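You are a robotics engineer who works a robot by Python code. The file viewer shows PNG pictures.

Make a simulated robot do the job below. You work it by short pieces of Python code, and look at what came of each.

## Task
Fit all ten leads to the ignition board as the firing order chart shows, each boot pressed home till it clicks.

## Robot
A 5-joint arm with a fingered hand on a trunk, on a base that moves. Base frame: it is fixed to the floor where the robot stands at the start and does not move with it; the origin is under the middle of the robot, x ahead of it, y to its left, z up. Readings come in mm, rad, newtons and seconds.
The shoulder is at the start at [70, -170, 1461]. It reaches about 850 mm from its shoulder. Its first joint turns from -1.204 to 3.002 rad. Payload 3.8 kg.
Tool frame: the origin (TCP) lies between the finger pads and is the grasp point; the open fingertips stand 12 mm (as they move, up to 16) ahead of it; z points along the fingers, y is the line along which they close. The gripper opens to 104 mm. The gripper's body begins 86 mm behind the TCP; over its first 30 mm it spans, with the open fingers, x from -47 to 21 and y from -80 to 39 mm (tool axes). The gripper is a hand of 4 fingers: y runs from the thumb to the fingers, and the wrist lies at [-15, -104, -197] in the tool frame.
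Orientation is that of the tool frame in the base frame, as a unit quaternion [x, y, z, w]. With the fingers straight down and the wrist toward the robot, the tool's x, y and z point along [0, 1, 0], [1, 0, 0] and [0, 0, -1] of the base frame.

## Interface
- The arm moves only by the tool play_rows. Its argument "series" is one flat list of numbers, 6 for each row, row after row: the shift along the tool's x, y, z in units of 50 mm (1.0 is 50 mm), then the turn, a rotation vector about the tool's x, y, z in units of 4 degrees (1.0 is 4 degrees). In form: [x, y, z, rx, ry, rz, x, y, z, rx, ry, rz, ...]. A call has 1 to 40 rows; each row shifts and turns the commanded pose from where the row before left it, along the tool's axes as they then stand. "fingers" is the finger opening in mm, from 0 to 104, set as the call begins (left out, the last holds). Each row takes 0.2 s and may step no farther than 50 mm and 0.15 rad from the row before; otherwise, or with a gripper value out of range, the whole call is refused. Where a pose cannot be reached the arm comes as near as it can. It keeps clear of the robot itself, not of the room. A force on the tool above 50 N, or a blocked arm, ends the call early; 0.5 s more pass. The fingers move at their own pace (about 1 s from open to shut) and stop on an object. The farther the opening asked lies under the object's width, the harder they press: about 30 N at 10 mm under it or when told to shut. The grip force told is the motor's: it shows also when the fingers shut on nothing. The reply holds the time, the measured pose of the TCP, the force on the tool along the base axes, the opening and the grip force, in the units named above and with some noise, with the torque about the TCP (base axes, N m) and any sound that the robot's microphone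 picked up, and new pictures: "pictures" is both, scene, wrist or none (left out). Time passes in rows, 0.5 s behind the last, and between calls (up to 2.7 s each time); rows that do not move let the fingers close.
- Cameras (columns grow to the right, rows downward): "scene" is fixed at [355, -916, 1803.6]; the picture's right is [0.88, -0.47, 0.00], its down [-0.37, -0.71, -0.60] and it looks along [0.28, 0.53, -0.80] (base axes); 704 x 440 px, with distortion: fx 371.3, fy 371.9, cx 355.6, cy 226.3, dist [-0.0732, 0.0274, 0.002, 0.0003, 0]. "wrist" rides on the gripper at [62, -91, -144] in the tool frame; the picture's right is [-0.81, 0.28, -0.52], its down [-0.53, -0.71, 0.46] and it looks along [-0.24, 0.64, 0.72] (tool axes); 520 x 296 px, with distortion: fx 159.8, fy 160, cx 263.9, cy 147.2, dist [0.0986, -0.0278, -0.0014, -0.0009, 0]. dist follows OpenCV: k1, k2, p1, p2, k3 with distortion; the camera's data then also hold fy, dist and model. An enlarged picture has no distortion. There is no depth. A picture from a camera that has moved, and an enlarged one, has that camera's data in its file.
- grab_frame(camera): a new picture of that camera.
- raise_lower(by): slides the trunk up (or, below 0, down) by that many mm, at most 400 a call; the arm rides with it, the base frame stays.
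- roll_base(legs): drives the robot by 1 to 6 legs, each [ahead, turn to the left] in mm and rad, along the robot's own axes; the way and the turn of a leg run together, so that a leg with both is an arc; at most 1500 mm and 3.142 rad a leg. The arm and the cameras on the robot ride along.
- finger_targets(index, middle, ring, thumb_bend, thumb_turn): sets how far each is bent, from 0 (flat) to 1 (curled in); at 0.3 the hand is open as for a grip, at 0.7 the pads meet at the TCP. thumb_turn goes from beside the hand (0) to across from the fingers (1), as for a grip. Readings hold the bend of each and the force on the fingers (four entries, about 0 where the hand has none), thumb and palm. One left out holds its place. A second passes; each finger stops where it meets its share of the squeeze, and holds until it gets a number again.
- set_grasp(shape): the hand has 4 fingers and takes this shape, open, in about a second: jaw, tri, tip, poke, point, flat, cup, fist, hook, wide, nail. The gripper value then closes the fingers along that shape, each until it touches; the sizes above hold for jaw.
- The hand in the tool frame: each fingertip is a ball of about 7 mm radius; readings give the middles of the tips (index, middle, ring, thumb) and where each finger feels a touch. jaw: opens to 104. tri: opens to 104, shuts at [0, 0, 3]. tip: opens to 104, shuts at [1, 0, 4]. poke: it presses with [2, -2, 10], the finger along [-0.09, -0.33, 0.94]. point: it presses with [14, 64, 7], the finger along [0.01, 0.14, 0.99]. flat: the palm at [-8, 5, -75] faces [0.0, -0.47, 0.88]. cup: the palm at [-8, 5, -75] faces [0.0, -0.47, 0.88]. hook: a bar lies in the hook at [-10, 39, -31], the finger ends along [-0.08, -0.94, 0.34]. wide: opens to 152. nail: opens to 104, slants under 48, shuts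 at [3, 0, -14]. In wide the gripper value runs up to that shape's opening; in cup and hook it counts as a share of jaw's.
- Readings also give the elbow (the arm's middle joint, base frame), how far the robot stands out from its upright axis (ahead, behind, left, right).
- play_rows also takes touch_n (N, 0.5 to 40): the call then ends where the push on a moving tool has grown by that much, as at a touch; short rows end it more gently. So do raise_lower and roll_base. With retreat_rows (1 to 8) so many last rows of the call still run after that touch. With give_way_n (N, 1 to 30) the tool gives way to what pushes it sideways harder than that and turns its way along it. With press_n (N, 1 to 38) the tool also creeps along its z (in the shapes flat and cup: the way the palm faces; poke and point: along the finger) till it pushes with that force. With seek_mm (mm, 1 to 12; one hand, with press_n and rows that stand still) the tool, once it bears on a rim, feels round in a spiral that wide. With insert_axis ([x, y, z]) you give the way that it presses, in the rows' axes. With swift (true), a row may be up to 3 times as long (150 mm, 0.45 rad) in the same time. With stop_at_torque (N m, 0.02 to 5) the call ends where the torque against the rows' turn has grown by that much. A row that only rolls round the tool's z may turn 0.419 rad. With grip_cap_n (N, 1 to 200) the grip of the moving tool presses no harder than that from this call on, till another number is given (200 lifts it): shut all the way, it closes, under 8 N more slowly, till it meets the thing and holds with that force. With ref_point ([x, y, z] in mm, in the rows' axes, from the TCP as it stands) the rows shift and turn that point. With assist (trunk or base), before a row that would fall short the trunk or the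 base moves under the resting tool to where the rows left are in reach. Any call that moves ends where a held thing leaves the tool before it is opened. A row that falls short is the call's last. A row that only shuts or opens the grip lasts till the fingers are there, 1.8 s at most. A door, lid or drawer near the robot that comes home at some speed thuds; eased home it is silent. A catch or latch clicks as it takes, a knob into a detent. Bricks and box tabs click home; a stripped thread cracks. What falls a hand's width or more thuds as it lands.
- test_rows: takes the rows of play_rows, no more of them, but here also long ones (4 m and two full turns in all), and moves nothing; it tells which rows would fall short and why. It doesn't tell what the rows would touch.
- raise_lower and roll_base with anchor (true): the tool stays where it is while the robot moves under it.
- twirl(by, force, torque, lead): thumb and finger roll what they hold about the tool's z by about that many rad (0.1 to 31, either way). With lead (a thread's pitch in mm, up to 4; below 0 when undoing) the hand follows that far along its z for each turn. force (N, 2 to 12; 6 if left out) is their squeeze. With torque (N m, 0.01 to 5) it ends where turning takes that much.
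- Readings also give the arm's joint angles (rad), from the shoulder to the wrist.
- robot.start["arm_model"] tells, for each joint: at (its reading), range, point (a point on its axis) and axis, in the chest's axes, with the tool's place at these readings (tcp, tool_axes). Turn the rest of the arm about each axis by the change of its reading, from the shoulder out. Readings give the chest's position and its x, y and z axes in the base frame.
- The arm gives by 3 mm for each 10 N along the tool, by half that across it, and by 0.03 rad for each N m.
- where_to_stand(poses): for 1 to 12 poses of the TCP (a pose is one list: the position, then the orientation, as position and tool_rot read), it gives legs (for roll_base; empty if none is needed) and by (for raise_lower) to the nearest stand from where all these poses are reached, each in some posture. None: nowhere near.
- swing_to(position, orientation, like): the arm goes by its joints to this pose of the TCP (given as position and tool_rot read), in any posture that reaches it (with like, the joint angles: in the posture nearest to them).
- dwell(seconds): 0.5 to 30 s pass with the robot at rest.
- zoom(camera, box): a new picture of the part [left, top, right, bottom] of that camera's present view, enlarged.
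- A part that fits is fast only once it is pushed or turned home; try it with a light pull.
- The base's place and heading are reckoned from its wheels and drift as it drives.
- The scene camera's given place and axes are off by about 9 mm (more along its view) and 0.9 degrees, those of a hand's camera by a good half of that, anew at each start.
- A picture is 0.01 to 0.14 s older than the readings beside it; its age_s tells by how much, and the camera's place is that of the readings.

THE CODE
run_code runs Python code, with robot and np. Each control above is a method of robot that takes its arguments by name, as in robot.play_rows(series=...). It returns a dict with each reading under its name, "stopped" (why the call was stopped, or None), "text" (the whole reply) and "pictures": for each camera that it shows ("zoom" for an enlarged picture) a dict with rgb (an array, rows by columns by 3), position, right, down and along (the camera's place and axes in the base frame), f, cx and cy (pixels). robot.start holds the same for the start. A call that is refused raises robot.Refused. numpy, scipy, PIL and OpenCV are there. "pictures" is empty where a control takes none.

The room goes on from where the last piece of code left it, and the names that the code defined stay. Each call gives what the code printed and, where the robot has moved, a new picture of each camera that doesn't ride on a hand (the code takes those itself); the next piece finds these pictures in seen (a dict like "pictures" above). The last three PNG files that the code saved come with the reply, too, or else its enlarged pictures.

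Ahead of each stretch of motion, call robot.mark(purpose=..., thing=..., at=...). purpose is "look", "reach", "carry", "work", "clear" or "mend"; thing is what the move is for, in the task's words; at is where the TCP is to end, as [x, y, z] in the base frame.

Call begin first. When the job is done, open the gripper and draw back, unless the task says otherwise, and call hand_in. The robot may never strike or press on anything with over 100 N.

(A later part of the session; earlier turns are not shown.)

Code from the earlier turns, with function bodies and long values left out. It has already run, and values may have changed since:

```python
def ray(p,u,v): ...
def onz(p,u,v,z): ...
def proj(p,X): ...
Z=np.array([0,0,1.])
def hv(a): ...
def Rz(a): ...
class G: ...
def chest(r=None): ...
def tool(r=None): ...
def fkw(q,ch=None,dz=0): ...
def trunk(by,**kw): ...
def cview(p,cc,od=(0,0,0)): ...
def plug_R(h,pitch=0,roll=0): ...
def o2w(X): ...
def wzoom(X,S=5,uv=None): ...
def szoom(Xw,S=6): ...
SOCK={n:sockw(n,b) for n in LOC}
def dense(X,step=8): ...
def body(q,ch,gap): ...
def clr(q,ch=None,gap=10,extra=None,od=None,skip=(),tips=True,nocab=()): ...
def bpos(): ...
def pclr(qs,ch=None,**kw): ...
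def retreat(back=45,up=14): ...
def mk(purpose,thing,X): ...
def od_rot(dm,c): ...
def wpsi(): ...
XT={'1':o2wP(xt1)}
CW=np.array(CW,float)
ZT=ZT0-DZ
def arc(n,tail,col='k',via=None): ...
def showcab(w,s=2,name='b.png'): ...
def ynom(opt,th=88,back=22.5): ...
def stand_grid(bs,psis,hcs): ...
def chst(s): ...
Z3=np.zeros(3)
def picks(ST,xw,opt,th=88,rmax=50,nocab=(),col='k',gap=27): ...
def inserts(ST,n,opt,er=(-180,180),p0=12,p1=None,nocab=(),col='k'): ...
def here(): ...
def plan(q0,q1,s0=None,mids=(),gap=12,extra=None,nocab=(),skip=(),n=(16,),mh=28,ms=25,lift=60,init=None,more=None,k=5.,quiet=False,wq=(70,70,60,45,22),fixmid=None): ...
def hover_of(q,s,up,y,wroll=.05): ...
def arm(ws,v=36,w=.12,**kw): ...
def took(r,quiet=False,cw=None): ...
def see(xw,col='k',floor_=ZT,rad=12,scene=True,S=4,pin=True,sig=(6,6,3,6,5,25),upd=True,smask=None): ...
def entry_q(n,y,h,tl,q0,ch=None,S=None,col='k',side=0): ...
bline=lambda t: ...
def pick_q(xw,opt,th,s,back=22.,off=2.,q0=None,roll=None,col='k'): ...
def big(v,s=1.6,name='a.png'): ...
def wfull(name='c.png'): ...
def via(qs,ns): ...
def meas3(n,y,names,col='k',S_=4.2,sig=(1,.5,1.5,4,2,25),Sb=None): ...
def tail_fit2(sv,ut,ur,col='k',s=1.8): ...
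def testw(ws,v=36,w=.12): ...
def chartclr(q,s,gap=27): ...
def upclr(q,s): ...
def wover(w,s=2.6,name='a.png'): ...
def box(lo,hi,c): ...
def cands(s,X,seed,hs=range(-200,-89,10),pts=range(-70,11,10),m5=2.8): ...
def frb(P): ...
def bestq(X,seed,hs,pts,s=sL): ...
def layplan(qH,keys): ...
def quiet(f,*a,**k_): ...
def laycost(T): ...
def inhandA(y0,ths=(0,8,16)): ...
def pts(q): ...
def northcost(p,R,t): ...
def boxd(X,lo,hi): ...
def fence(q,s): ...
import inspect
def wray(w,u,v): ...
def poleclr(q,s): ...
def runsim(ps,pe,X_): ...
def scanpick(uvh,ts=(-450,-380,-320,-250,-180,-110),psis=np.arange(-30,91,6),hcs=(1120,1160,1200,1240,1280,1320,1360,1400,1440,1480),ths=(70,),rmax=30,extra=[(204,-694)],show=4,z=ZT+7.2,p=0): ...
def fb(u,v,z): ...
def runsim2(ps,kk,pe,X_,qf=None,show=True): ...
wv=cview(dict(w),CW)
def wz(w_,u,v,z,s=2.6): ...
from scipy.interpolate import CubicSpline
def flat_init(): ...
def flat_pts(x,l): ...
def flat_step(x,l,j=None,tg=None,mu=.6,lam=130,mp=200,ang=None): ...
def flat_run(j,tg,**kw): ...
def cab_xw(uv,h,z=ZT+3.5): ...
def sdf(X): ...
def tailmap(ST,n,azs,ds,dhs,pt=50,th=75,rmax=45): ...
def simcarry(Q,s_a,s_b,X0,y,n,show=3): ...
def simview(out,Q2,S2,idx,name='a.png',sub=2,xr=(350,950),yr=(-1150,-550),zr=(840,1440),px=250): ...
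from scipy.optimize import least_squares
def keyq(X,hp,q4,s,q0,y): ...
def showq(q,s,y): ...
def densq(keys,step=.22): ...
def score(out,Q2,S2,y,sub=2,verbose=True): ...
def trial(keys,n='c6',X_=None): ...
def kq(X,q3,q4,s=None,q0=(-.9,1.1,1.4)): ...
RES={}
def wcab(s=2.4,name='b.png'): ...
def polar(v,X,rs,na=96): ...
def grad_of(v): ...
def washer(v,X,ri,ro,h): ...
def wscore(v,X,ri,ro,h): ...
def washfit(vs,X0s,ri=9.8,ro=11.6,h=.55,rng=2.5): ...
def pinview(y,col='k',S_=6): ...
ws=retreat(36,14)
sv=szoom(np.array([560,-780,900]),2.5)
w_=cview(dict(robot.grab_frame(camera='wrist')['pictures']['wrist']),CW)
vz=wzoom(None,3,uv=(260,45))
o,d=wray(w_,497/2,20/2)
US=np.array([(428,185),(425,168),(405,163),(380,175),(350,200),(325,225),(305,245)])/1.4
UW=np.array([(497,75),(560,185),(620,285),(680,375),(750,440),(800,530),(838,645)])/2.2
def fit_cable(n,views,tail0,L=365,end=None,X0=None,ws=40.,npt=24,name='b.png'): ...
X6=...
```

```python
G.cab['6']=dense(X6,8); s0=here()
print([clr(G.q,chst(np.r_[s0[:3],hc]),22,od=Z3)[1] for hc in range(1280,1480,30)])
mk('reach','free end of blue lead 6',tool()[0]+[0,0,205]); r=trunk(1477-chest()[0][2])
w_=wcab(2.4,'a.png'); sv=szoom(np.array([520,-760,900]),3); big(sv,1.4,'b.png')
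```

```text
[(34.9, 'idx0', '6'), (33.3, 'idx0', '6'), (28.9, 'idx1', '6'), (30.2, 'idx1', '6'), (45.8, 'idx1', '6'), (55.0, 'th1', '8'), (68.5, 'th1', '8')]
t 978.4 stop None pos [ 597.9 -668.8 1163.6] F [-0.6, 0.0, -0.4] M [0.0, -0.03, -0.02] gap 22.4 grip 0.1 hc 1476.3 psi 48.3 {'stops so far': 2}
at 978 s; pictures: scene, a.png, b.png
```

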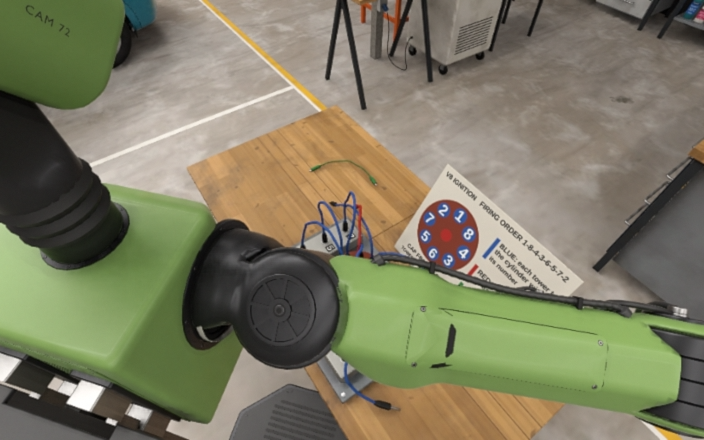

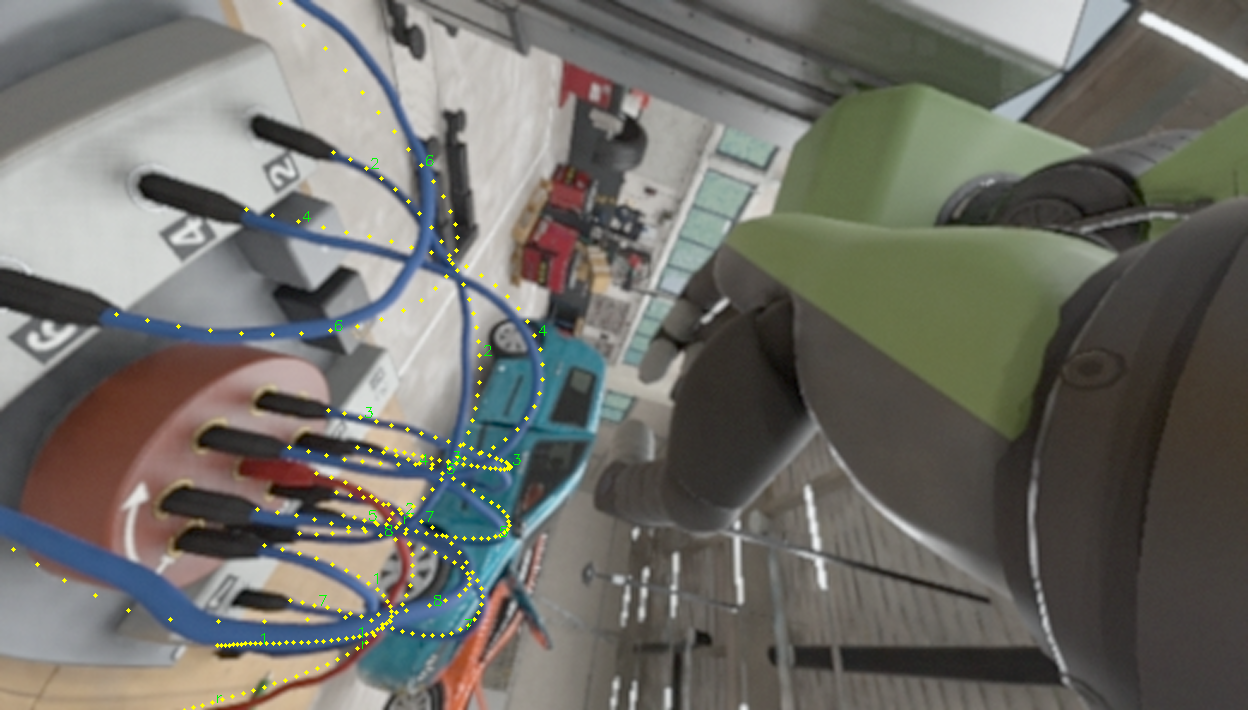

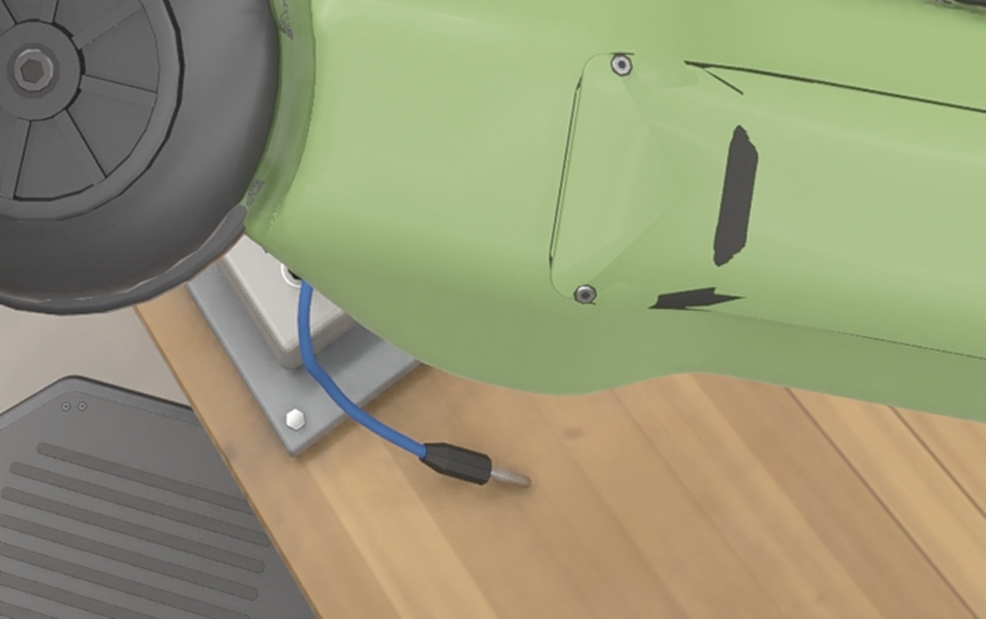

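```python
sv6=szoom(np.array([515,-790,880]),6); ut=proj(sv6,onz(sv,528/1.4,482/1.4,ZT+3)); ur=proj(sv6,onz(sv,424/1.4,453/1.4,ZT+40)); xt=tail_fit2(sv6,ut,ur,s=1.); print(xt)
def wr(w_,U,s):
    return [(o2w(wray(w_,u/s-.3,v/s-.3)[0]),Rz(G.od[2]/1000)@wray(w_,u/s-.3,v/s-.3)[1]) for u,v in U]
def fit_cable2(n,RY,X0,end,L=365,ws=10.,npt=24):
    S0=SOCK[n]+[0,0,40]; X=dense(X0,4); X=X[np.linspace(0,len(X)-1,npt).round().astype(int)]; l=L/(npt-1)
    def f(x):
        X=np.vstack([S0,x.reshape(-1,3)]); D=np.diff(X,axis=0); nn=np.linalg.norm(D,axis=1); T=D/nn[:,None]; Xd=CubicSpline(np.arange(npt),X)(np.linspace(0,npt-1,300)); r=[]
        for o,d in RY: W=Xd-o; W=W-np.outer(W@d,d); r.append(W[np.argmin((W*W).sum(1))])
        return np.concatenate([(nn-l)*2,(np.diff(np.vstack([Z,T,end[1]]),axis=0)*ws).ravel(),np.ravel(r)*.7,(X[-1]-end[0])*2])
    r=least_squares(f,X[1:].ravel(),max_nfev=80); print('cost %.1f'%r.cost); return np.vstack([S0,r.x.reshape(-1,3)])
a6=plug_R(*xt[3:5])[:,0]
RY=wr(w_,[(150,327),(250,334),(340,324),(395,290),(424,240),(428,180),(405,120),(370,60),(310,5)],2.4)+[ray(sv,u/1.4,v/1.4) for u,v in [(306,290),(304,340),(322,378),(360,416),(400,440)]]
X6=fit_cable2('c6',RY,X6,(xt[:3]-40*a6,a6)); print(X6[::3].round()); G.cab['6']=dense(X6,8); XT['6']=xt; print([(k_,np.linalg.norm(G.cab['6'][:,None]-C,axis=-1).min().round()) for k_,C in G.cab.items()])
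for nm_,ST in (('t-310',stand_grid([bline(-310)],np.arange(-10,91,5),(1240,1300,1360,1420,1476))),('t-200',stand_grid([bline(-200)],np.arange(-20,91,5),(1240,1300,1360,1420,1476))),('here',stand_grid([bpos()],np.arange(0,101,5),(1240,1300,1360,1420,1476)))):
  for th in (65,85):
    res=[(min(a['hard'][0],a['soft'][0]),s,a) for s,L_ in zip(ST,picks(ST,xt,'B',th,180)) for a in L_]; res.sort(key=lambda r:-r[0]); print(nm_,th,len(res))
    for c,s,a in res[:4]: print('    ',s.round(),a['roll'],a['q'].round(2),a['hard'],a['soft'])
```

```text
fit [ 502.5  -786.84  875.91  -36.33   27.57  -10.56] sd [0.1 0.1 0.3 0.2 0.4 2.4] shift [] [155] 0.15
[ 502.5  -786.84  875.91  -36.33   27.57  -10.56]
cost 38.9
[[ 595. -636.  960.]
 [ 587. -635. 1006.]
 [ 551. -638. 1034.]
 [ 505. -648. 1033.]
 [ 465. -667. 1017.]
 [ 440. -694.  987.]
 [ 438. -721.  949.]
 [ 456. -748.  914.]]
[('1', np.float64(163.0)), ('8', np.float64(71.0)), ('4', np.float64(9.0)), ('2', np.float64(22.0)), ('r', np.float64(154.0)), ('7', np.float64(198.0)), ('5', np.float64(182.0)), ('3', np.float64(120.0)), ('6', np.float64(0.0))]
t-310 65 34
     [ 143. -598.    5. 1476.] -27 [-0.12  0.08  1.66 -1.78  2.47] (5.9, 'idx1', 'table') (4.0, 'ring1', '6')
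     [ 143. -598.   10. 1476.] -21 [-0.14  0.12  1.67 -1.83  2.52] (8.8, 'idx1', 'table') (3.6, 'ring1', '6')
     [ 143. -598.    0. 1476.] -32 [-0.1   0.03  1.65 -1.74  2.42] (3.3, 'idx1', 'table') (4.4, 'ring1', '6')
     [ 143. -598.   15. 1476.] -16 [-0.15  0.17  1.66 -1.88  2.56] (12.0, 'idx1', 'table') (3.1, 'ring1', '6')
t-310 85 23
     [ 143. -598.  -10. 1476.] -29 [ 0.15 -0.06  1.32 -1.91  2.06] (4.4, 'idx1', 'table') (11.6, 'mid1', '6')
     [ 143. -598.   65. 1476.] -80 [-1.04  0.45  1.09  0.8  -2.19] (-25.6, 'idx2', 'table') (11.6, 'mid1', '6')
     [ 143. -598.   60. 1476.] -88 [-0.96  0.44  1.01  0.9  -2.23] (-27.7, 'idx2', 'table') (11.6, 'mid1', '6')
     [ 143. -598.   55. 1476.] -98 [-0.82  0.4   0.86  1.08 -2.28] (-29.3, 'idx2', 'table') (11.7, 'mid1', '6')
t-200 65 36
     [ 129. -488.  -10. 1476.] -29 [ 0.09  0.1   1.44 -1.72  2.21] (4.8, 'idx1', 'table') (4.2, 'ring1', '6')
     [ 129. -488.   -5. 1476.] -24 [ 0.05  0.16  1.46 -1.75  2.25] (7.3, 'idx1', 'table') (3.8, 'ring1', '6')
     [ 129. -488.    0. 1476.] -19 [ 0.01  0.21  1.48 -1.78  2.3 ] (10.0, 'idx1', 'table') (3.4, 'ring1', '6')
     [ 129. -488.    5. 1476.] -14 [-0.02  0.26  1.49 -1.82  2.34] (13.0, 'idx1', 'table') (3.0, 'ring1', '6')
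t-200 85 21
     [ 129. -488.  -10. 1476.] -21 [ 0.31  0.11  1.09 -1.88  1.95] (8.6, 'idx1', 'table') (11.6, 'mid1', '6')
     [ 129. -488.  -15. 1476.] -26 [ 0.35  0.06  1.05 -1.85  1.91] (6.0, 'idx1', 'table') (11.6, 'mid1', '6')
     [ 129. -488.  -20. 1476.] -30 [ 0.38  0.    0.99 -1.8   1.87] (3.6, 'idx2', 'table') (11.6, 'mid1', '6')
     [ 129. -488.    0. 1240.] -87 [-1.    1.72  1.9   0.54 -1.79] (-27.4, 'idx2', 'table') (11.6, 'mid1', '6')
here 65 37
     [ 207. -694.   20. 1476.] -28 [-0.39 -0.    1.89 -1.72  2.75] (5.0, 'idx1', 'table') (4.1, 'ring1', '6')
     [ 207. -694.   25. 1476.] -22 [-0.39  0.03  1.87 -1.8   2.8 ] (8.2, 'idx1', 'table') (3.6, 'ring1', '6')
     [ 207. -694.   30. 1476.] -16 [-0.37  0.06  1.85 -1.88  2.84] (12.1, 'idx1', 'table') (3.1, 'ring1', '6')
     [ 207. -694.   15. 1476.] -34 [-0.39 -0.04  1.89 -1.66  2.68] (2.3, 'idx1', 'table') (4.5, 'ring1', '6')
here 85 19
     [ 207. -694.   65. 1476.] -86 [-1.03  0.25  1.35  0.59 -2.36] (-27.2, 'idx2', 'table') (11.6, 'mid1', '6')
     [ 207. -694.   60. 1476.] -95 [-0.94  0.22  1.24  0.76 -2.42] (-29.0, 'idx2', 'table') (11.7, 'mid1', '6')
     [ 207. -694.   55. 1476.] -106 [-0.81  0.18  1.05  0.99 -2.47] (-29.6, 'idx2', 'table') (11.7, 'mid1', '6')
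     [ 207. -694.   50. 1420.] -110 [-0.95  0.23  1.36  0.86 -2.47] (-30.5, 'idx3', 'table') (11.7, 'mid1', '6')
at 978 s; pictures: a.png
```

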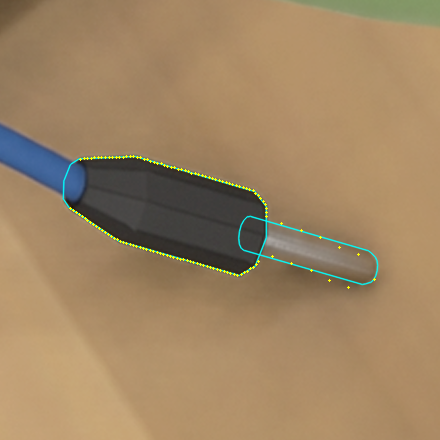

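```python
for t_ in (-360,-320,-280,-240,-200,-160):
    ST=stand_grid([bline(t_)],np.arange(10,70,3),(1400,1440,1476)); I_=inserts(ST,'T6','B',nocab=('6',)); res=[(min(a['hard'][0],a['soft'][0]+3),s,a) for s,L_ in zip(ST,I_) for a in L_ if a['q'][1]>.02 and a['q0'][1]>0.]; res.sort(key=lambda r:-r[0]); print(t_,len(res))
    for c,s,a in res[:2]: print('   ',s.round(),a['q'].round(2),a['q0'].round(2),a['e'],a['hard'],a['soft'])
    for dh in (0,15):
        x_=xt.copy(); x_[3]+=dh; ST=stand_grid([bline(t_)],np.arange(-15,50,3),(1476,)); res=[(s[2],a['roll'],a['q'].round(2).tolist(),a['hard'][0]) for s,L_ in zip(ST,picks(ST,x_,'B',70,45)) for a in L_ if a['hard'][0]>3 and a['q'][1]>.03]; print('      pick',dh,res[:1],res[-1:])
```

```text
-360 18
    [ 150. -647.   52. 1476.] [-0.57  0.04  1.8   0.04 -1.29] [-0.61  0.04  1.84  0.17 -1.41] 14 (-2.8, 'th1', 'boot T3') (1.0, 'th1', '3')
    [ 150. -647.   52. 1440.] [-0.61  0.05  1.95 -0.07 -1.29] [-0.65  0.05  1.99  0.06 -1.4 ] 14 (-3.0, 'th1', 'boot T3') (0.8, 'th1', '3')
      pick 0 [(np.float64(12.0), -22, [-0.12, 0.05, 1.66, -1.88, 2.52], 8.6)] [(np.float64(12.0), -22, [-0.12, 0.05, 1.66, -1.88, 2.52], 8.6)]
      pick 15 [(np.float64(9.0), -29, [-0.15, 0.05, 1.69, -1.8, 2.25], 4.9)] [(np.float64(21.0), -17, [-0.21, 0.15, 1.71, -1.89, 2.38], 11.2)]
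-320 21
    [ 145. -607.   49. 1476.] [-0.61  0.09  1.81  0.07 -1.26] [-0.65  0.1   1.85  0.21 -1.36] 12 (-1.6, 'th1', 'boot T3') (1.7, 'th1', '3')
    [ 145. -607.   49. 1440.] [-0.66  0.11  1.96 -0.03 -1.24] [-0.7   0.13  2.    0.1  -1.34] 12 (-2.0, 'th1', 'boot T3') (1.1, 'th1', '3')
      pick 0 [(np.float64(3.0), -26, [-0.07, 0.04, 1.61, -1.83, 2.39], 6.2)] [(np.float64(9.0), -20, [-0.08, 0.1, 1.61, -1.89, 2.44], 9.7)]
      pick 15 [(np.float64(0.0), -32, [-0.07, 0.03, 1.62, -1.78, 2.11], 3.2)] [(np.float64(21.0), -12, [-0.21, 0.22, 1.68, -1.9, 2.35], 14.0)]
-280 26
    [ 140. -568.   43. 1400.] [-0.71  0.12  2.12 -0.15 -1.24] [-0.75  0.15  2.16 -0.01 -1.33] 7 (0.3, 'idx1', 'boot T5') (3.8, 'th1', '3')
    [ 140. -568.   43. 1440.] [-0.67  0.09  1.96 -0.03 -1.26] [-0.71  0.1   2.01  0.1  -1.37] 6 (-0.3, 'idx1', 'boot T5') (4.8, 'th1', '3')
      pick 0 [(np.float64(-3.0), -27, [-0.0, 0.05, 1.54, -1.81, 2.29], 5.5)] [(np.float64(6.0), -18, [-0.04, 0.14, 1.56, -1.88, 2.37], 10.5)]
      pick 15 [(np.float64(-3.0), -30, [-0.02, 0.07, 1.56, -1.78, 2.04], 4.0)] [(np.float64(21.0), -7, [-0.21, 0.29, 1.64, -1.9, 2.31], 16.7)]
-240 30
    [ 134. -528.   40. 1400.] [-0.75  0.25  2.12 -0.09 -1.14] [-0.8   0.36  2.14  0.09 -1.19] 7 (0.6, 'th1', 'boot T3') (1.1, 'th1', '3')
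    [ 134. -528.   43. 1476.] [-0.69  0.22  1.81  0.15 -1.15] [-0.73  0.26  1.84  0.3  -1.24] 9 (-0.2, 'th1', 'boot T3') (1.9, 'th1', '3')
      pick 0 [(np.float64(-9.0), -29, [0.08, 0.06, 1.45, -1.78, 2.19], 4.6)] [(np.float64(6.0), -14, [-0.01, 0.21, 1.5, -1.89, 2.32], 12.9)]
      pick 15 [(np.float64(-9.0), -32, [0.07, 0.08, 1.46, -1.75, 1.94], 3.3)] [(np.float64(24.0), 0, [-0.24, 0.38, 1.59, -1.9, 2.3], 19.9)]
-200 32
    [ 129. -488.   40. 1476.] [-0.71  0.3   1.79  0.2  -1.1 ] [-0.76  0.36  1.82  0.37 -1.18] 8 (0.2, 'th1', 'boot T3') (1.5, 'th1', '3')
    [ 129. -488.   37. 1400.] [-0.79  0.41  2.1  -0.01 -1.03] [-0.84  0.62  2.08  0.25 -1.04] 10 (-0.7, 'th1', 'boot T3') (-3.1, 'th1', '3')
      pick 0 [(np.float64(-15.0), -31, [0.17, 0.05, 1.33, -1.74, 2.09], 3.6)] [(np.float64(9.0), -7, [-0.0, 0.3, 1.42, -1.9, 2.29], 17.0)]
      pick 15 [(np.float64(-12.0), -31, [0.14, 0.1, 1.37, -1.73, 1.87], 3.7)] [(np.float64(33.0), 14, [-0.33, 0.48, 1.49, -1.9, 2.35], 14.0)]
-160 36
    [ 124. -449.   37. 1476.] [-0.73  0.38  1.77  0.25 -1.04] [-0.77  0.46  1.78  0.44 -1.11] 8 (0.4, 'th1', 'boot T3') (1.0, 'th1', '3')
    [ 124. -449.   34. 1440.] [-0.75  0.4   1.93  0.12 -1.03] [-0.8   0.51  1.93  0.33 -1.09] 6 (-0.4, 'idx1', 'boot T5') (1.3, 'th1', '3')
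      pick 0 [(np.float64(-15.0), -28, [0.24, 0.11, 1.24, -1.72, 2.05], 5.2)] [(np.float64(15.0), 3, [-0.03, 0.41, 1.33, -1.9, 2.28], 19.5)]
      pick 15 [(np.float64(-15.0), -31, [0.23, 0.13, 1.25, -1.69, 1.8], 3.9)] [(np.float64(33.0), 18, [-0.35, 0.53, 1.42, -1.84, 2.32], 7.4)]
at 978 s; pictures: none, as the robot has not moved
```

```python
C6=G.cab['6'].copy(); G.cab['6']=C6[:-9]
for t_ in (-300,-260,-220,-180):
    ST=stand_grid([bline(t_)],np.arange(-10,30,4),(1476,))
    for dh,th in ((0,68),(8,72),(15,72)):
        x_=xt.copy(); x_[3]+=dh; res=[(s[2],a['roll'],a['q'].round(2).tolist(),a['hard'][0],a['soft']) for s,L_ in zip(ST,picks(ST,x_,'B',th,45)) for a in L_ if a['hard'][0]>3 and a['q'][1]>.03]; print(t_,dh,th,res[-2:])
for t_ in (-300,-260,-220,-180):
    ST=stand_grid([bline(t_)],np.arange(30,50,1.5),(1476,)); yv=ynom('B',68)
    for s in ST:
        try:
            o=[]
            for h in (22,7,-27): q,e=entry_q('T6',yv,h,0 if h<0 else 2,[-.7,.2,1.8,.15,-1.2],ch=chst(s),S=SOCK['T6']); h_,s_=clr(q,chst(s),10,od=Z3,skip=('boot T6',),nocab=('6',)); o.append((round(e),h_[0],s_[0],s_[2]))
            if o[2][1]>3.5: print(t_,s[2],q.round(2),o)
        except AssertionError: pass
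```

```text
-300 0 68 [(np.float64(6.0), -22, [-0.08, 0.1, 1.61, -1.84, 2.42], 8.4, (36.5, 'palm', '6')), (np.float64(10.0), -18, [-0.1, 0.14, 1.61, -1.88, 2.46], 10.9, (35.2, 'palm', '6'))]
-300 8 72 [(np.float64(6.0), -22, [-0.06, 0.12, 1.59, -1.87, 2.24], 8.6, (43.7, 'ring0', '6')), (np.float64(10.0), -17, [-0.08, 0.15, 1.6, -1.9, 2.28], 10.9, (42.5, 'ring0', '6'))]
-300 15 72 [(np.float64(10.0), -20, [-0.11, 0.17, 1.62, -1.86, 2.18], 9.7, (46.8, 'ring0', '6')), (np.float64(14.0), -16, [-0.14, 0.2, 1.63, -1.89, 2.22], 11.9, (45.3, 'ring0', '6'))]
-260 0 68 [(np.float64(6.0), -17, [-0.05, 0.17, 1.56, -1.86, 2.38], 11.1, (35.1, 'palm', '6')), (np.float64(10.0), -13, [-0.07, 0.21, 1.56, -1.9, 2.41], 13.5, (33.7, 'palm', '6'))]
-260 8 72 [(np.float64(6.0), -17, [-0.04, 0.19, 1.54, -1.87, 2.2], 11.0, (42.4, 'ring0', '6')), (np.float64(10.0), -13, [-0.06, 0.22, 1.55, -1.9, 2.24], 13.3, (41.2, 'ring0', '6'))]
-260 15 72 [(np.float64(14.0), -11, [-0.13, 0.27, 1.59, -1.88, 2.18], 14.3, (43.6, 'ring0', '6')), (np.float64(18.0), -7, [-0.16, 0.3, 1.59, -1.9, 2.23], 16.7, (33.6, 'wrist', '6'))]
-220 0 68 [(np.float64(6.0), -13, [-0.02, 0.24, 1.49, -1.86, 2.33], 13.4, (33.8, 'palm', '6')), (np.float64(10.0), -9, [-0.04, 0.28, 1.49, -1.89, 2.36], 16.0, (32.5, 'palm', '6'))]
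-220 8 72 [(np.float64(6.0), -13, [-0.01, 0.25, 1.48, -1.86, 2.16], 13.1, (41.3, 'ring0', '6')), (np.float64(10.0), -9, [-0.04, 0.29, 1.49, -1.89, 2.19], 15.5, (40.1, 'ring0', '6'))]
-220 15 72 [(np.float64(18.0), -3, [-0.16, 0.37, 1.54, -1.88, 2.19], 19.0, (20.7, 'wrist', '6')), (np.float64(22.0), 1, [-0.2, 0.39, 1.54, -1.9, 2.23], 19.6, (6.6, 'wrist', '6'))]
-180 0 68 [(np.float64(10.0), -5, [-0.02, 0.34, 1.41, -1.87, 2.31], 18.1, (29.9, 'wrist', '6')), (np.float64(14.0), 0, [-0.05, 0.37, 1.41, -1.9, 2.33], 20.7, (16.4, 'wrist', '6'))]
-180 8 72 [(np.float64(14.0), -1, [-0.06, 0.38, 1.42, -1.88, 2.18], 20.0, (20.3, 'wrist', '6')), (np.float64(18.0), 3, [-0.11, 0.41, 1.42, -1.9, 2.22], 18.9, (6.0, 'wrist', '6'))]
-180 15 72 [(np.float64(22.0), 5, [-0.2, 0.45, 1.47, -1.86, 2.19], 18.0, (-5.8, 'wrist', '6')), (np.float64(26.0), 9, [-0.25, 0.48, 1.46, -1.87, 2.23], 16.3, (-20.3, 'wrist', '6'))]
at 978 s; pictures: none, as the robot has not moved
```

```python
def fing(q,s,gap=10,skip=()):
    nm,X,r_,p,R=body(q,chst(s),gap); D=sdf(X); o=[]
    for k_,d in D.items():
        if k_ in skip: continue
        d=d-r_; i=d.argmin()
        if d[i]<10: o.append((k_,nm[i],round(float(d[i]),1)))
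    return o
for t_ in (-280,-220):
  for th in (62,68,76):
    yv=ynom('B',th,21); best=[]
    for ps in np.arange(28,52,1.5):
        s=np.r_[bline(t_),ps,1476]
        try: q,e=entry_q('T6',yv,-27,0,[-.7,.2,1.8,.15,-1.2],ch=chst(s),S=SOCK['T6'])
        except AssertionError: continue
        h_,s_=clr(q,chst(s),10,od=Z3,skip=('boot T6',),nocab=('6',)); best.append((h_[0],ps,round(e),q.round(2),fing(q,s,skip=('boot T6',)),s_))
    best.sort(key=lambda b:-b[0]); print(t_,th,best[0])
print({n:SOCK[n].round(1) for n in ('T6','T3','T5','C')})
```

```text
-280 62 (0.1, np.float64(44.5), 6, array([-0.64,  0.12,  1.89, -0.06, -1.16]), [('boot T5', 'idx1', 0.1), ('boot T3', 'th1', 1.1)], (10.0, 'ring3', '5'))
-280 68 (0.5, np.float64(44.5), 8, array([-0.64,  0.11,  1.82,  0.09, -1.24]), [('boot T5', 'idx1', 1.0), ('boot T3', 'th1', 0.5)], (10.3, 'th1', '3'))
-280 76 (0.5, np.float64(43.0), 7, array([-0.61,  0.06,  1.72,  0.27, -1.37]), [('cap', 'idx2', 8.8), ('boot T5', 'idx1', 0.5), ('boot T3', 'th1', 1.5)], (11.4, 'th1', '3'))
-220 62 (0.4, np.float64(41.5), 6, array([-0.71,  0.27,  1.88,  0.03, -1.04]), [('boot T5', 'idx1', 0.4), ('boot T3', 'th1', 0.8)], (10.3, 'th1', '3'))
-220 68 (0.2, np.float64(40.0), 6, array([-0.68,  0.22,  1.81,  0.14, -1.15]), [('boot T5', 'idx1', 0.2), ('boot T3', 'th1', 1.5)], (11.0, 'th1', '3'))
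-220 76 (0.9, np.float64(40.0), 8, array([-0.67,  0.2 ,  1.71,  0.34, -1.26]), [('mod', 'cam', 9.8), ('cap', 'idx2', 8.8), ('boot T5', 'idx1', 1.0), ('boot T3', 'th1', 0.9)], (11.0, 'th1', '3'))
{'T6': array([ 535.1, -487.2,  945.1]), 'T3': array([ 552.6, -517.8,  945.1]), 'T5': array([ 544.3, -453.2,  945.1]), 'C': array([ 580.7, -481.4,  945.1])}
at 978 s; pictures: none, as the robot has not moved
```

```python
G.cab['6']=C6; s0=here(); b1=bline(-240); sP=np.r_[b1,7,s0[3]]; a_=np.degrees(np.arctan2(*(b1-s0[:2])[::-1])); mids=[np.r_[s0[:2],a_,s0[3]],np.r_[b1,a_,s0[3]],sP]
qg,yy,ro=pick_q(xt,'B',68,sP,back=22.5,off=1.); qh=hover_of(qg,sP,34,yy); print(qg.round(2),ro,qh.round(2),clr(qh,chst(sP),26,od=Z3))
for nm_,qm in dict(a=[-.6,1.35,1.75,.6,.3],b=[-.3,1.2,1.7,-.3,1.2],c=[-.6,1.6,1.6,.2,.6]).items():
    Qa,Qb=plan(G.q,qh,s0,mids,gap=26,n=(7,18),lift=0,mh=40,ms=45,init=via([G.q,np.array(qm),qh],[7,18])); RES['p'+nm_]=(Qa,Qb,G.pl['cost']); print(nm_,Qa[-1].round(2),fkw(Qa[-1],chst(s0))[0].round(),fkw(Qa[-1],chst(sP))[0].round())
```

```text
[-0.03  0.21  1.51 -1.86  2.36] -14.195781182732611 [-0.04  0.24  1.63 -1.98  2.34] ((44.2, 'idx1', 'table'), (27.1, 'th0', '6'))
cost 3457 hard 49 idx1 @24 soft 35 idx0 @24 top 1175 len 386
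a [-0.73  1.56  1.92  0.78  0.  ] [ 652. -585. 1175.] [ 543. -736. 1175.]
cost 3505 hard 49 idx1 @24 soft 35 idx0 @24 top 1178 len 397
b [-0.7   1.5   1.92  0.77  0.11] [ 655. -582. 1178.] [ 547. -735. 1178.]
cost 3855 hard 50 idx1 @24 soft 39 idx0 @24 top 1171 len 454
c [-0.65  1.57  1.8   0.68  0.35] [ 730. -591. 1171.] [ 598. -791. 1171.]
at 978 s; pictures: none, as the robot has not moved
```

```python
def tcpq(X,q3,q4,s,q0):
    ch=chst(s); f=lambda x:np.r_[fkw(np.r_[x,q3,q4],ch)[0]-X,.5*(x-q0[:3])]; return np.r_[least_squares(f,q0[:3]).x,q3,q4]
p,R=fkw(qg,chst(sP)); qh=tcpq(p-R[:,2]*36,-1.88,qg[4],sP,qg); print(qh.round(2),clr(qh,chst(sP),26,od=Z3))
Qa,Qb=plan(G.q,qh,s0,mids,gap=26,n=(7,18),lift=0,mh=42,ms=50,init=via([G.q,np.array([-.6,1.35,1.75,.6,.3]),qh],[7,18]))
for q in Qa[::2]: print(q.round(2),fkw(q,chst(s0))[0].round(),clr(q,chst(s0),26,od=Z3))
for a in np.arange(48,115,11): print(a,clr(Qa[-1],chst(np.r_[s0[:2],a,s0[3]]),26,od=Z3))
for a in np.arange(114,6,-13): print(a,clr(Qa[-1],chst(np.r_[b1,a,s0[3]]),26,od=Z3))
for q in Qb[::2]: print(q.round(2),fkw(q,chst(sP))[0].round(),clr(q,chst(sP),26,od=Z3))
testw(list(Qa)+list(Qb),v=44,w=.148)
```

```text
[-0.13  0.25  1.74 -1.88  2.36] ((43.5, 'idx1', 'table'), (28.4, 'th0', '6'))
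cost 3275 hard 50 idx1 @24 soft 37 idx0 @24 top 1180 len 389
[-0.96  1.6   1.79  1.19 -0.63] [ 606. -650. 1166.] ((132.6, 'elbow', 'post'), (68.7, 'th1', '8'))
[-0.88  1.59  1.83  1.07 -0.42] [ 621. -626. 1170.] ((131.5, 'elbow', 'post'), (55.6, 'th1', '8'))
[-0.8   1.58  1.88  0.93 -0.21] [ 635. -603. 1174.] ((130.3, 'elbow', 'post'), (50.8, 'th1', '8'))
[-0.72  1.57  1.93  0.78  0.  ] [ 650. -581. 1180.] ((129.3, 'elbow', 'post'), (53.8, 'th0', '8'))
48 ((131.8, 'elbow', 'post'), (53.1, 'th0', '8'))
59 ((177.6, 'th1', 'boot T8'), (63.6, 'th1', '8'))
70 ((174.5, 'th1', 'boot T2'), (55.3, 'cam', '8'))
81 ((178.3, 'cam', 'boot T1'), (48.7, 'th1', '5'))
92 ((179.1, 'cam', 'boot T2'), (51.4, 'cam', '7'))
103 ((200.0, 'cam', 'boot T7'), (58.8, 'cam', '5'))
114 ((208.4, 'cam', 'boot c3'), (117.2, 'cam', '5'))
114 ((304.6, 'cam', 'boot c3'), (267.4, 'cam', '5'))
101 ((247.7, 'cam', 'boot c3'), (173.3, 'cam', '5'))
88 ((207.8, 'cam', 'boot c5'), (92.7, 'cam', '5'))
75 ((187.0, 'cam', 'boot T7'), (51.1, 'cam', '7'))
62 ((176.3, 'cam', 'boot T1'), (62.4, 'th1', '5'))
49 ((174.5, 'th1', 'boot T2'), (55.0, 'cam', '8'))
36 ((176.0, 'th1', 'boot T8'), (56.8, 'th1', '8'))
23 ((138.6, 'elbow', 'post'), (70.6, 'idx1', '4'))
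10 ((129.7, 'elbow', 'post'), (108.9, 'idx1', '4'))
[-0.73  1.47  1.95  0.66  0.15] [ 545. -734. 1161.] ((155.8, 'elbow', 'post'), (111.8, 'idx1', '4'))
[-0.72  1.28  2.01  0.39  0.43] [ 547. -739. 1125.] ((184.4, 'th0', 'boot c4'), (98.7, 'idx2', '4'))
[-0.71  1.09  2.05  0.1   0.7 ] [ 546. -747. 1090.] ((159.3, 'th0', 'boot c4'), (104.9, 'idx2', '4'))
[-0.68  0.9   2.09 -0.2   0.95] [ 543. -756. 1058.] ((137.6, 'th1', 'boot c2'), (100.9, 'th1', '6'))
[-0.63  0.73  2.11 -0.52  1.2 ] [ 537. -764. 1026.] ((116.7, 'th1', 'boot c2'), (83.5, 'th1', '6'))
[-0.56  0.58  2.1  -0.84  1.43] [ 530. -771.  996.] ((101.5, 'th1', 'boot c2'), (72.0, 'th1', '6'))
[-0.46  0.45  2.06 -1.16  1.67] [ 520. -776.  967.] ((86.1, 'th1', 'bankR'), (65.8, 'th1', '6'))
[-0.33  0.36  1.98 -1.48  1.93] [ 507. -779.  940.] ((71.9, 'th1', 'bankR'), (58.1, 'th1', '6'))
[-0.2   0.28  1.83 -1.76  2.21] [ 492. -780.  918.] ((50.3, 'idx1', 'table'), (36.5, 'idx0', '6'))
35 every row is in reach
fingertips at the last pose, as now bent (base frame): [[639.0, -682.0, 916.0], [626.0, -671.0, 954.0], [610.0, -671.0, 964.0], [637.0, -647.0, 927.0]]
at 978 s; pictures: scene
```

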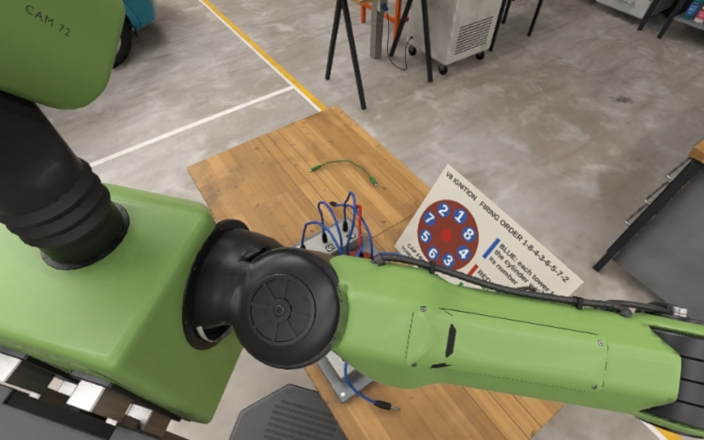

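```python
def azim(w_,u,v,s):
    o,d=wray(w_,u/s,v/s); return o[:2],np.degrees(np.arctan2(d[1],d[0]))
for u,v in [(860,535),(925,540),(850,585),(843,625),(833,655),(822,735),(830,768)]:
    o,a=azim(wv,u,v,2.6); b=np.array([204,-703.3]); n=hv(a+90)[:2]; print((u,v),round(a,1),'offset from axis %.0f'%((o-b)@n),'dir in body %.0f'%((a+90-55.3+180)%360-180))
for u,v in [(425,10),(450,30),(520,50),(640,110),(720,150),(800,130),(1080,50),(1135,5)]:
    o,a=azim(w_,u,v,2.4); b=np.array(G.last['robot x, y, heading'][:2]); n=hv(a+90)[:2]; print((u,v),round(a,1),'offset %.0f'%((o-b)@n),'dir in body %.0f'%((a+90-48.3+180)%360-180))
print([(r_['time_s'],r_['robot x, y, heading']) for r_ in G.log if 845<r_['time_s']<857])
```

```text
(860, 535) -158.9 offset from axis 195 dir in body -124
(925, 540) -158.1 offset from axis 199 dir in body -123
(850, 585) -167.9 offset from axis 150 dir in body -133
(843, 625) -174.7 offset from axis 114 dir in body -140
(833, 655) -179.8 offset from axis 85 dir in body -145
(822, 735) 169.5 offset from axis 23 dir in body -156
(830, 768) 167.0 offset from axis 8 dir in body -158
(425, 10) 167.5 offset -11 dir in body -151
(450, 30) 166.7 offset -18 dir in body -152
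(520, 50) 167.6 offset -10 dir in body -151
(640, 110) 166.8 offset -18 dir in body -152
(720, 150) 165.9 offset -25 dir in body -152
(800, 130) 170.7 offset 17 dir in body -148
(1080, 50) -175.0 offset 140 dir in body -133
(1135, 5) -170.8 offset 175 dir in body -129
[(846.7, [84.7, -183.5, 0.414]), (855.4, [206.5, -704.6, 0.999])]
at 978 s; pictures: none, as the robot has not moved
```

```python
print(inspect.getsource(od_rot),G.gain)
t1=55.5; ps=wpsi(); b0=bpos(); ch_=-70*np.sinc(np.radians(t1)/2/np.pi); bm=b0+ch_*hv(ps+t1/2)[:2]; d=b1-bm; print(bm.round(),np.degrees(np.arctan2(d[1],d[0])),np.linalg.norm(d),ps+t1)
print(min(clr(Qa[-1],chst(np.r_[b0+(bm-b0)*t,ps+t1*t,s0[3]]),26,od=Z3)[1] for t in np.linspace(0,1,9)),min(clr(Qa[-1],chst(np.r_[bm+(b1-bm)*t,ps+t1,s0[3]]),26,od=Z3)[1] for t in np.linspace(0,1,9)))
r=arm(list(Qa),v=36,w=.14,fingers=26); assert not r['stopped']
k_=.986*G.gain; t2=7-(ps+t1); c0=chest()[0]
r=took(robot.roll_base(legs=[[-70.,float(np.radians(t1)/k_)],[float(np.linalg.norm(d)),0.],[0.,float(np.radians(t2)/k_)]])); od_rot(-t1*.24,c0); od_rot(-t2*.24,chest()[0]); print(here(),sP)
w_=wcab(2.4,'a.png')
```

```text
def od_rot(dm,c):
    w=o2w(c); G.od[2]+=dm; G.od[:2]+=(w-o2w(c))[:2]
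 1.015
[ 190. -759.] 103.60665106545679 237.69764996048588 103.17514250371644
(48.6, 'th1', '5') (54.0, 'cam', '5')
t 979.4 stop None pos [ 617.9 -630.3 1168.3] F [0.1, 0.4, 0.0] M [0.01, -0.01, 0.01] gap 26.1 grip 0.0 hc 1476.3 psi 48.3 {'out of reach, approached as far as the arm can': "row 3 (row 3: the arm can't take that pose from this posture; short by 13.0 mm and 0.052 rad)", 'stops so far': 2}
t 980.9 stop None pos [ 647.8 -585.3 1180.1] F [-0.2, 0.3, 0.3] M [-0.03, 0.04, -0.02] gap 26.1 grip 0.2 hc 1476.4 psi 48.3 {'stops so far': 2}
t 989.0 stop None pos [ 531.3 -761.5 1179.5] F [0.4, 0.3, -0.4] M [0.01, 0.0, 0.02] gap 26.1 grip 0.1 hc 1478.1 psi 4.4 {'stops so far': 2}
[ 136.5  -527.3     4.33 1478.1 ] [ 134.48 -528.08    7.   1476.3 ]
at 989 s; pictures: scene, a.png
```

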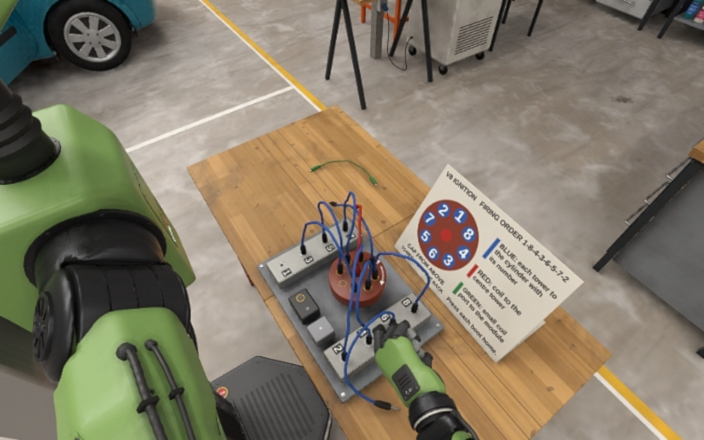

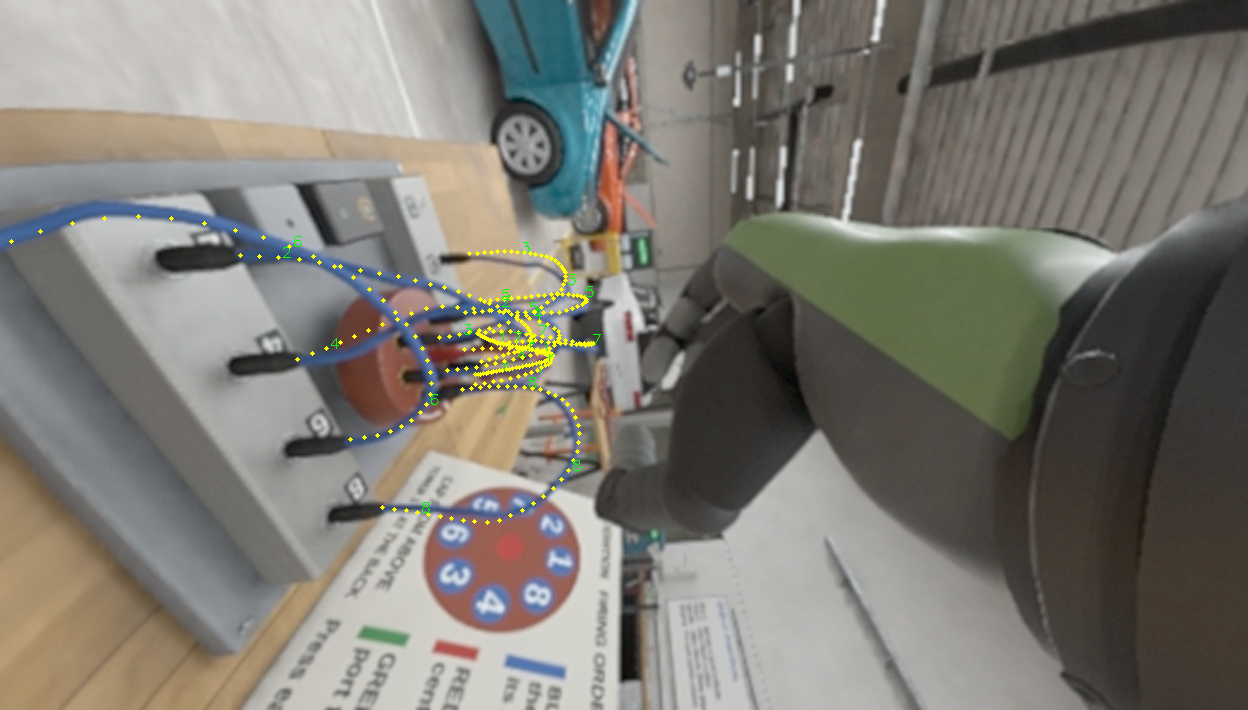

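```python
svA=szoom(np.array([540,-580,980]),2.4); showcab(svA,2,'b.png'); big(svA,2,'a.png'); s0=here()
qg,yy,ro=pick_q(xt,'B',68,s0,back=22.5,off=1.); p,R=fkw(qg,chst(s0)); qh=tcpq(p-R[:,2]*36,-1.87,qg[4],s0,qg); print(qg.round(2),ro,qh.round(2),clr(qh,chst(s0),26,od=Z3))
(Qb,)=plan(G.q,qh,s0,gap=26,n=(18,),lift=0,mh=42,ms=50); testw(Qb,v=44,w=.148)
```

```text
[-0.02  0.19  1.51 -1.84  2.34] -17.00492217780346 [-0.11  0.23  1.72 -1.87  2.34] ((42.0, 'idx1', 'table'), (28.6, 'th0', '6'))
cost 2808 hard 49 idx1 @17 soft 37 idx0 @17 top 1180 len 287
31 every row is in reach
fingertips at the last pose, as now bent (base frame): [[465.0, -810.0, 914.0], [465.0, -793.0, 954.0], [453.0, -783.0, 964.0], [490.0, -780.0, 928.0]]
at 989 s; pictures: scene, b.png, a.png
```

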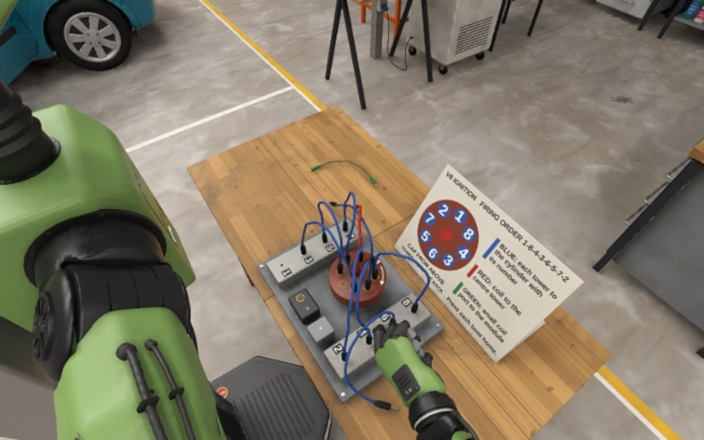

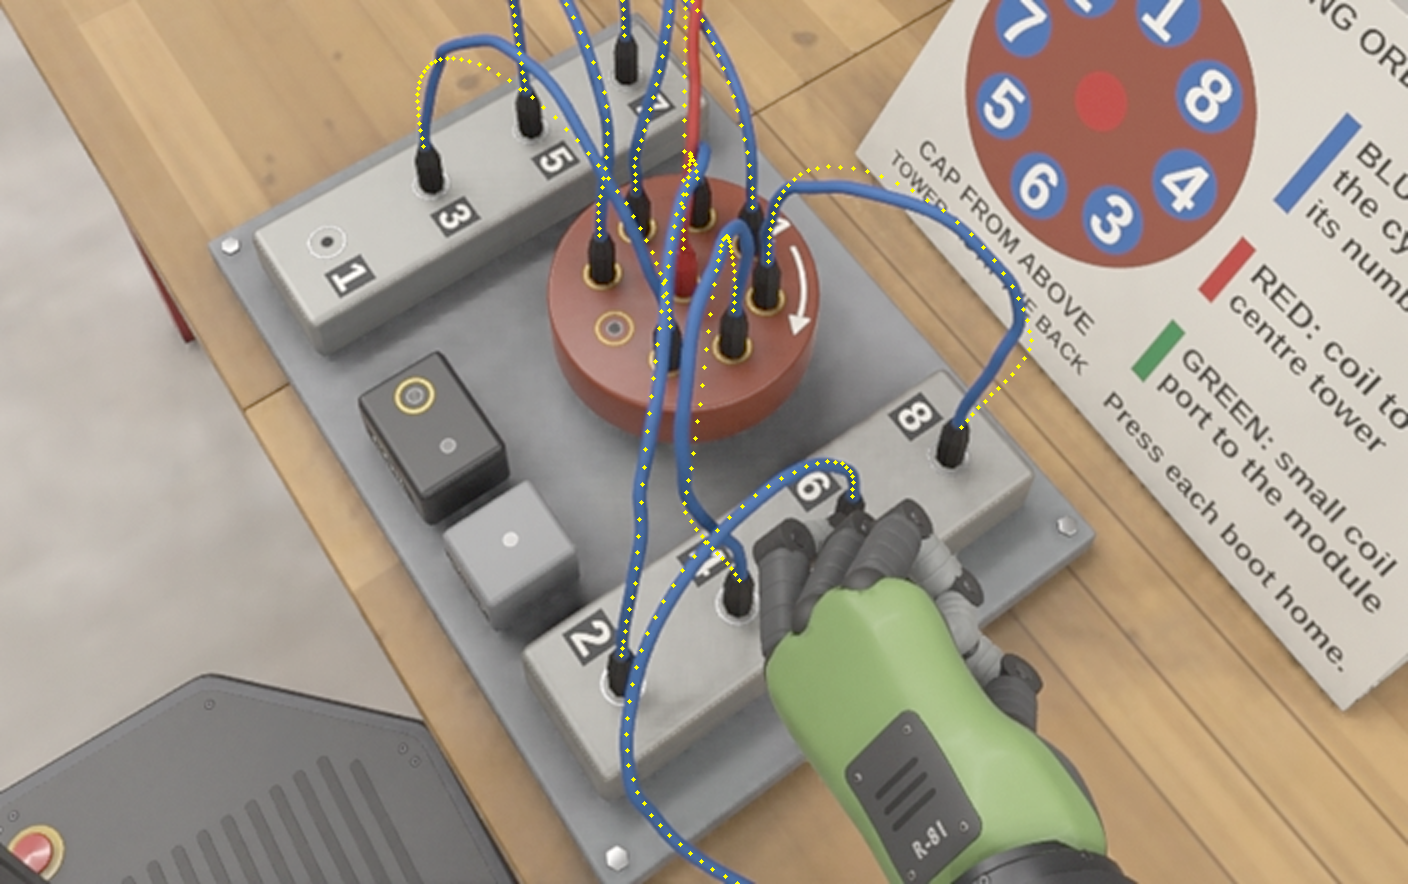

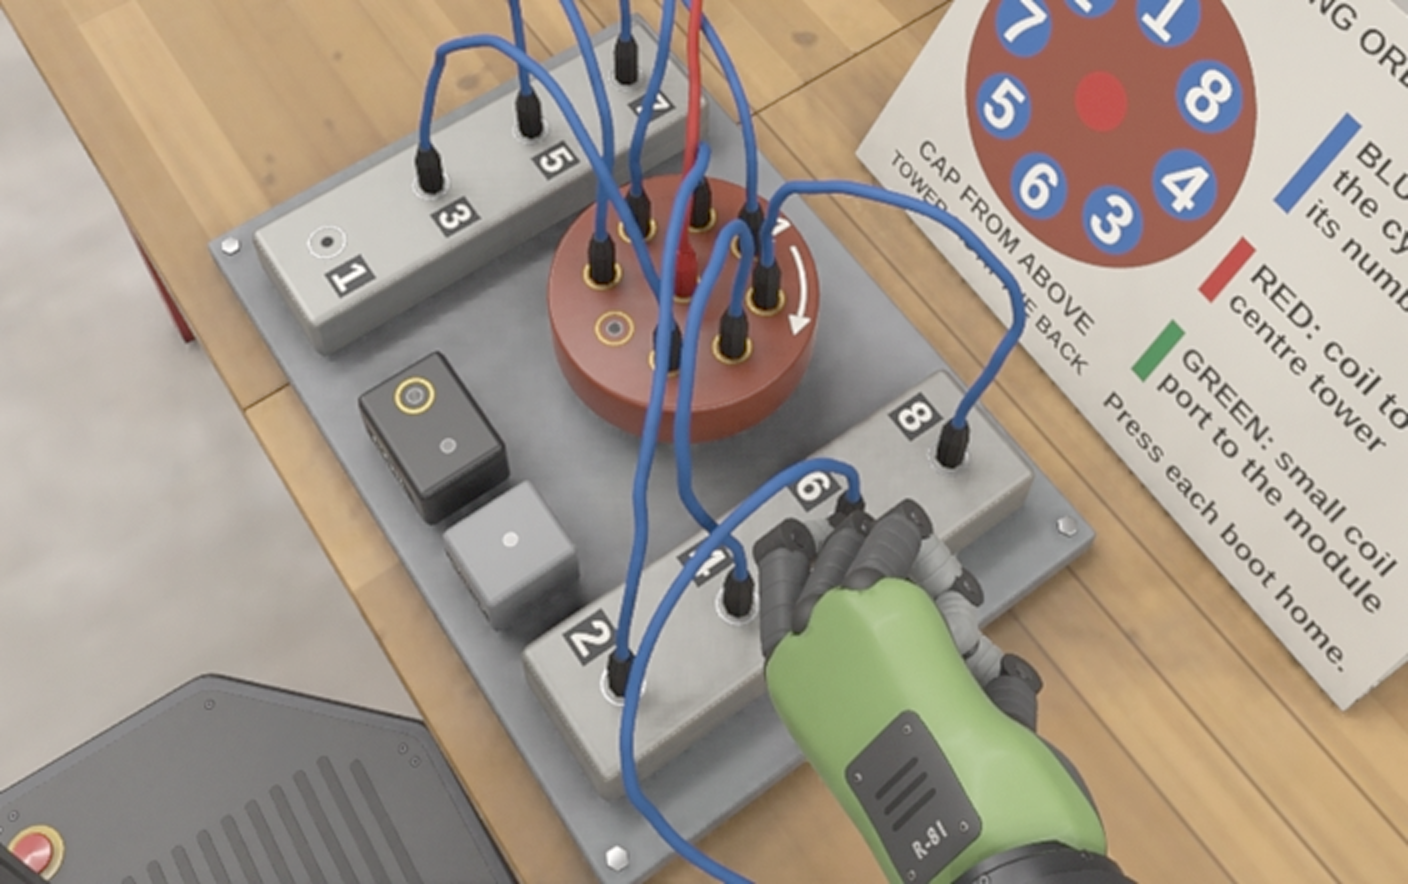

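```python
mk('reach','free end of blue lead 6',fkw(qg)[0]); r=arm(list(Qb),v=40,w=.148); assert not r['stopped']
xp,v=see(xt,'k',floor_=ZT,rad=14,scene=False); print(xp,o2w(xp[:3]).round(1)); sv=szoom(xt[:3],6); big(sv,1.2,'b.png')
```

```text
t 995.7 stop None pos [ 477.  -790.9  907.7] F [0.2, -0.1, 0.6] M [-0.02, -0.01, 0.04] gap 26.1 grip 0.1 hc 1478.4 psi 4.4 {'stops so far': 2}
fit [ 495.4  -800.41  877.01  -37.27   28.08  -12.59] sd [0.1 0.  0.3 0.2 0.5 0.8] shift [] [129] 0.14
moved [-2.4 -3.3  1.1 -1.   0.5 -2. ]
[ 495.4  -800.41  877.01  -37.27   28.08  -12.59] [ 500.1 -790.1  877. ]
at 996 s; pictures: scene, a.png, b.png
```

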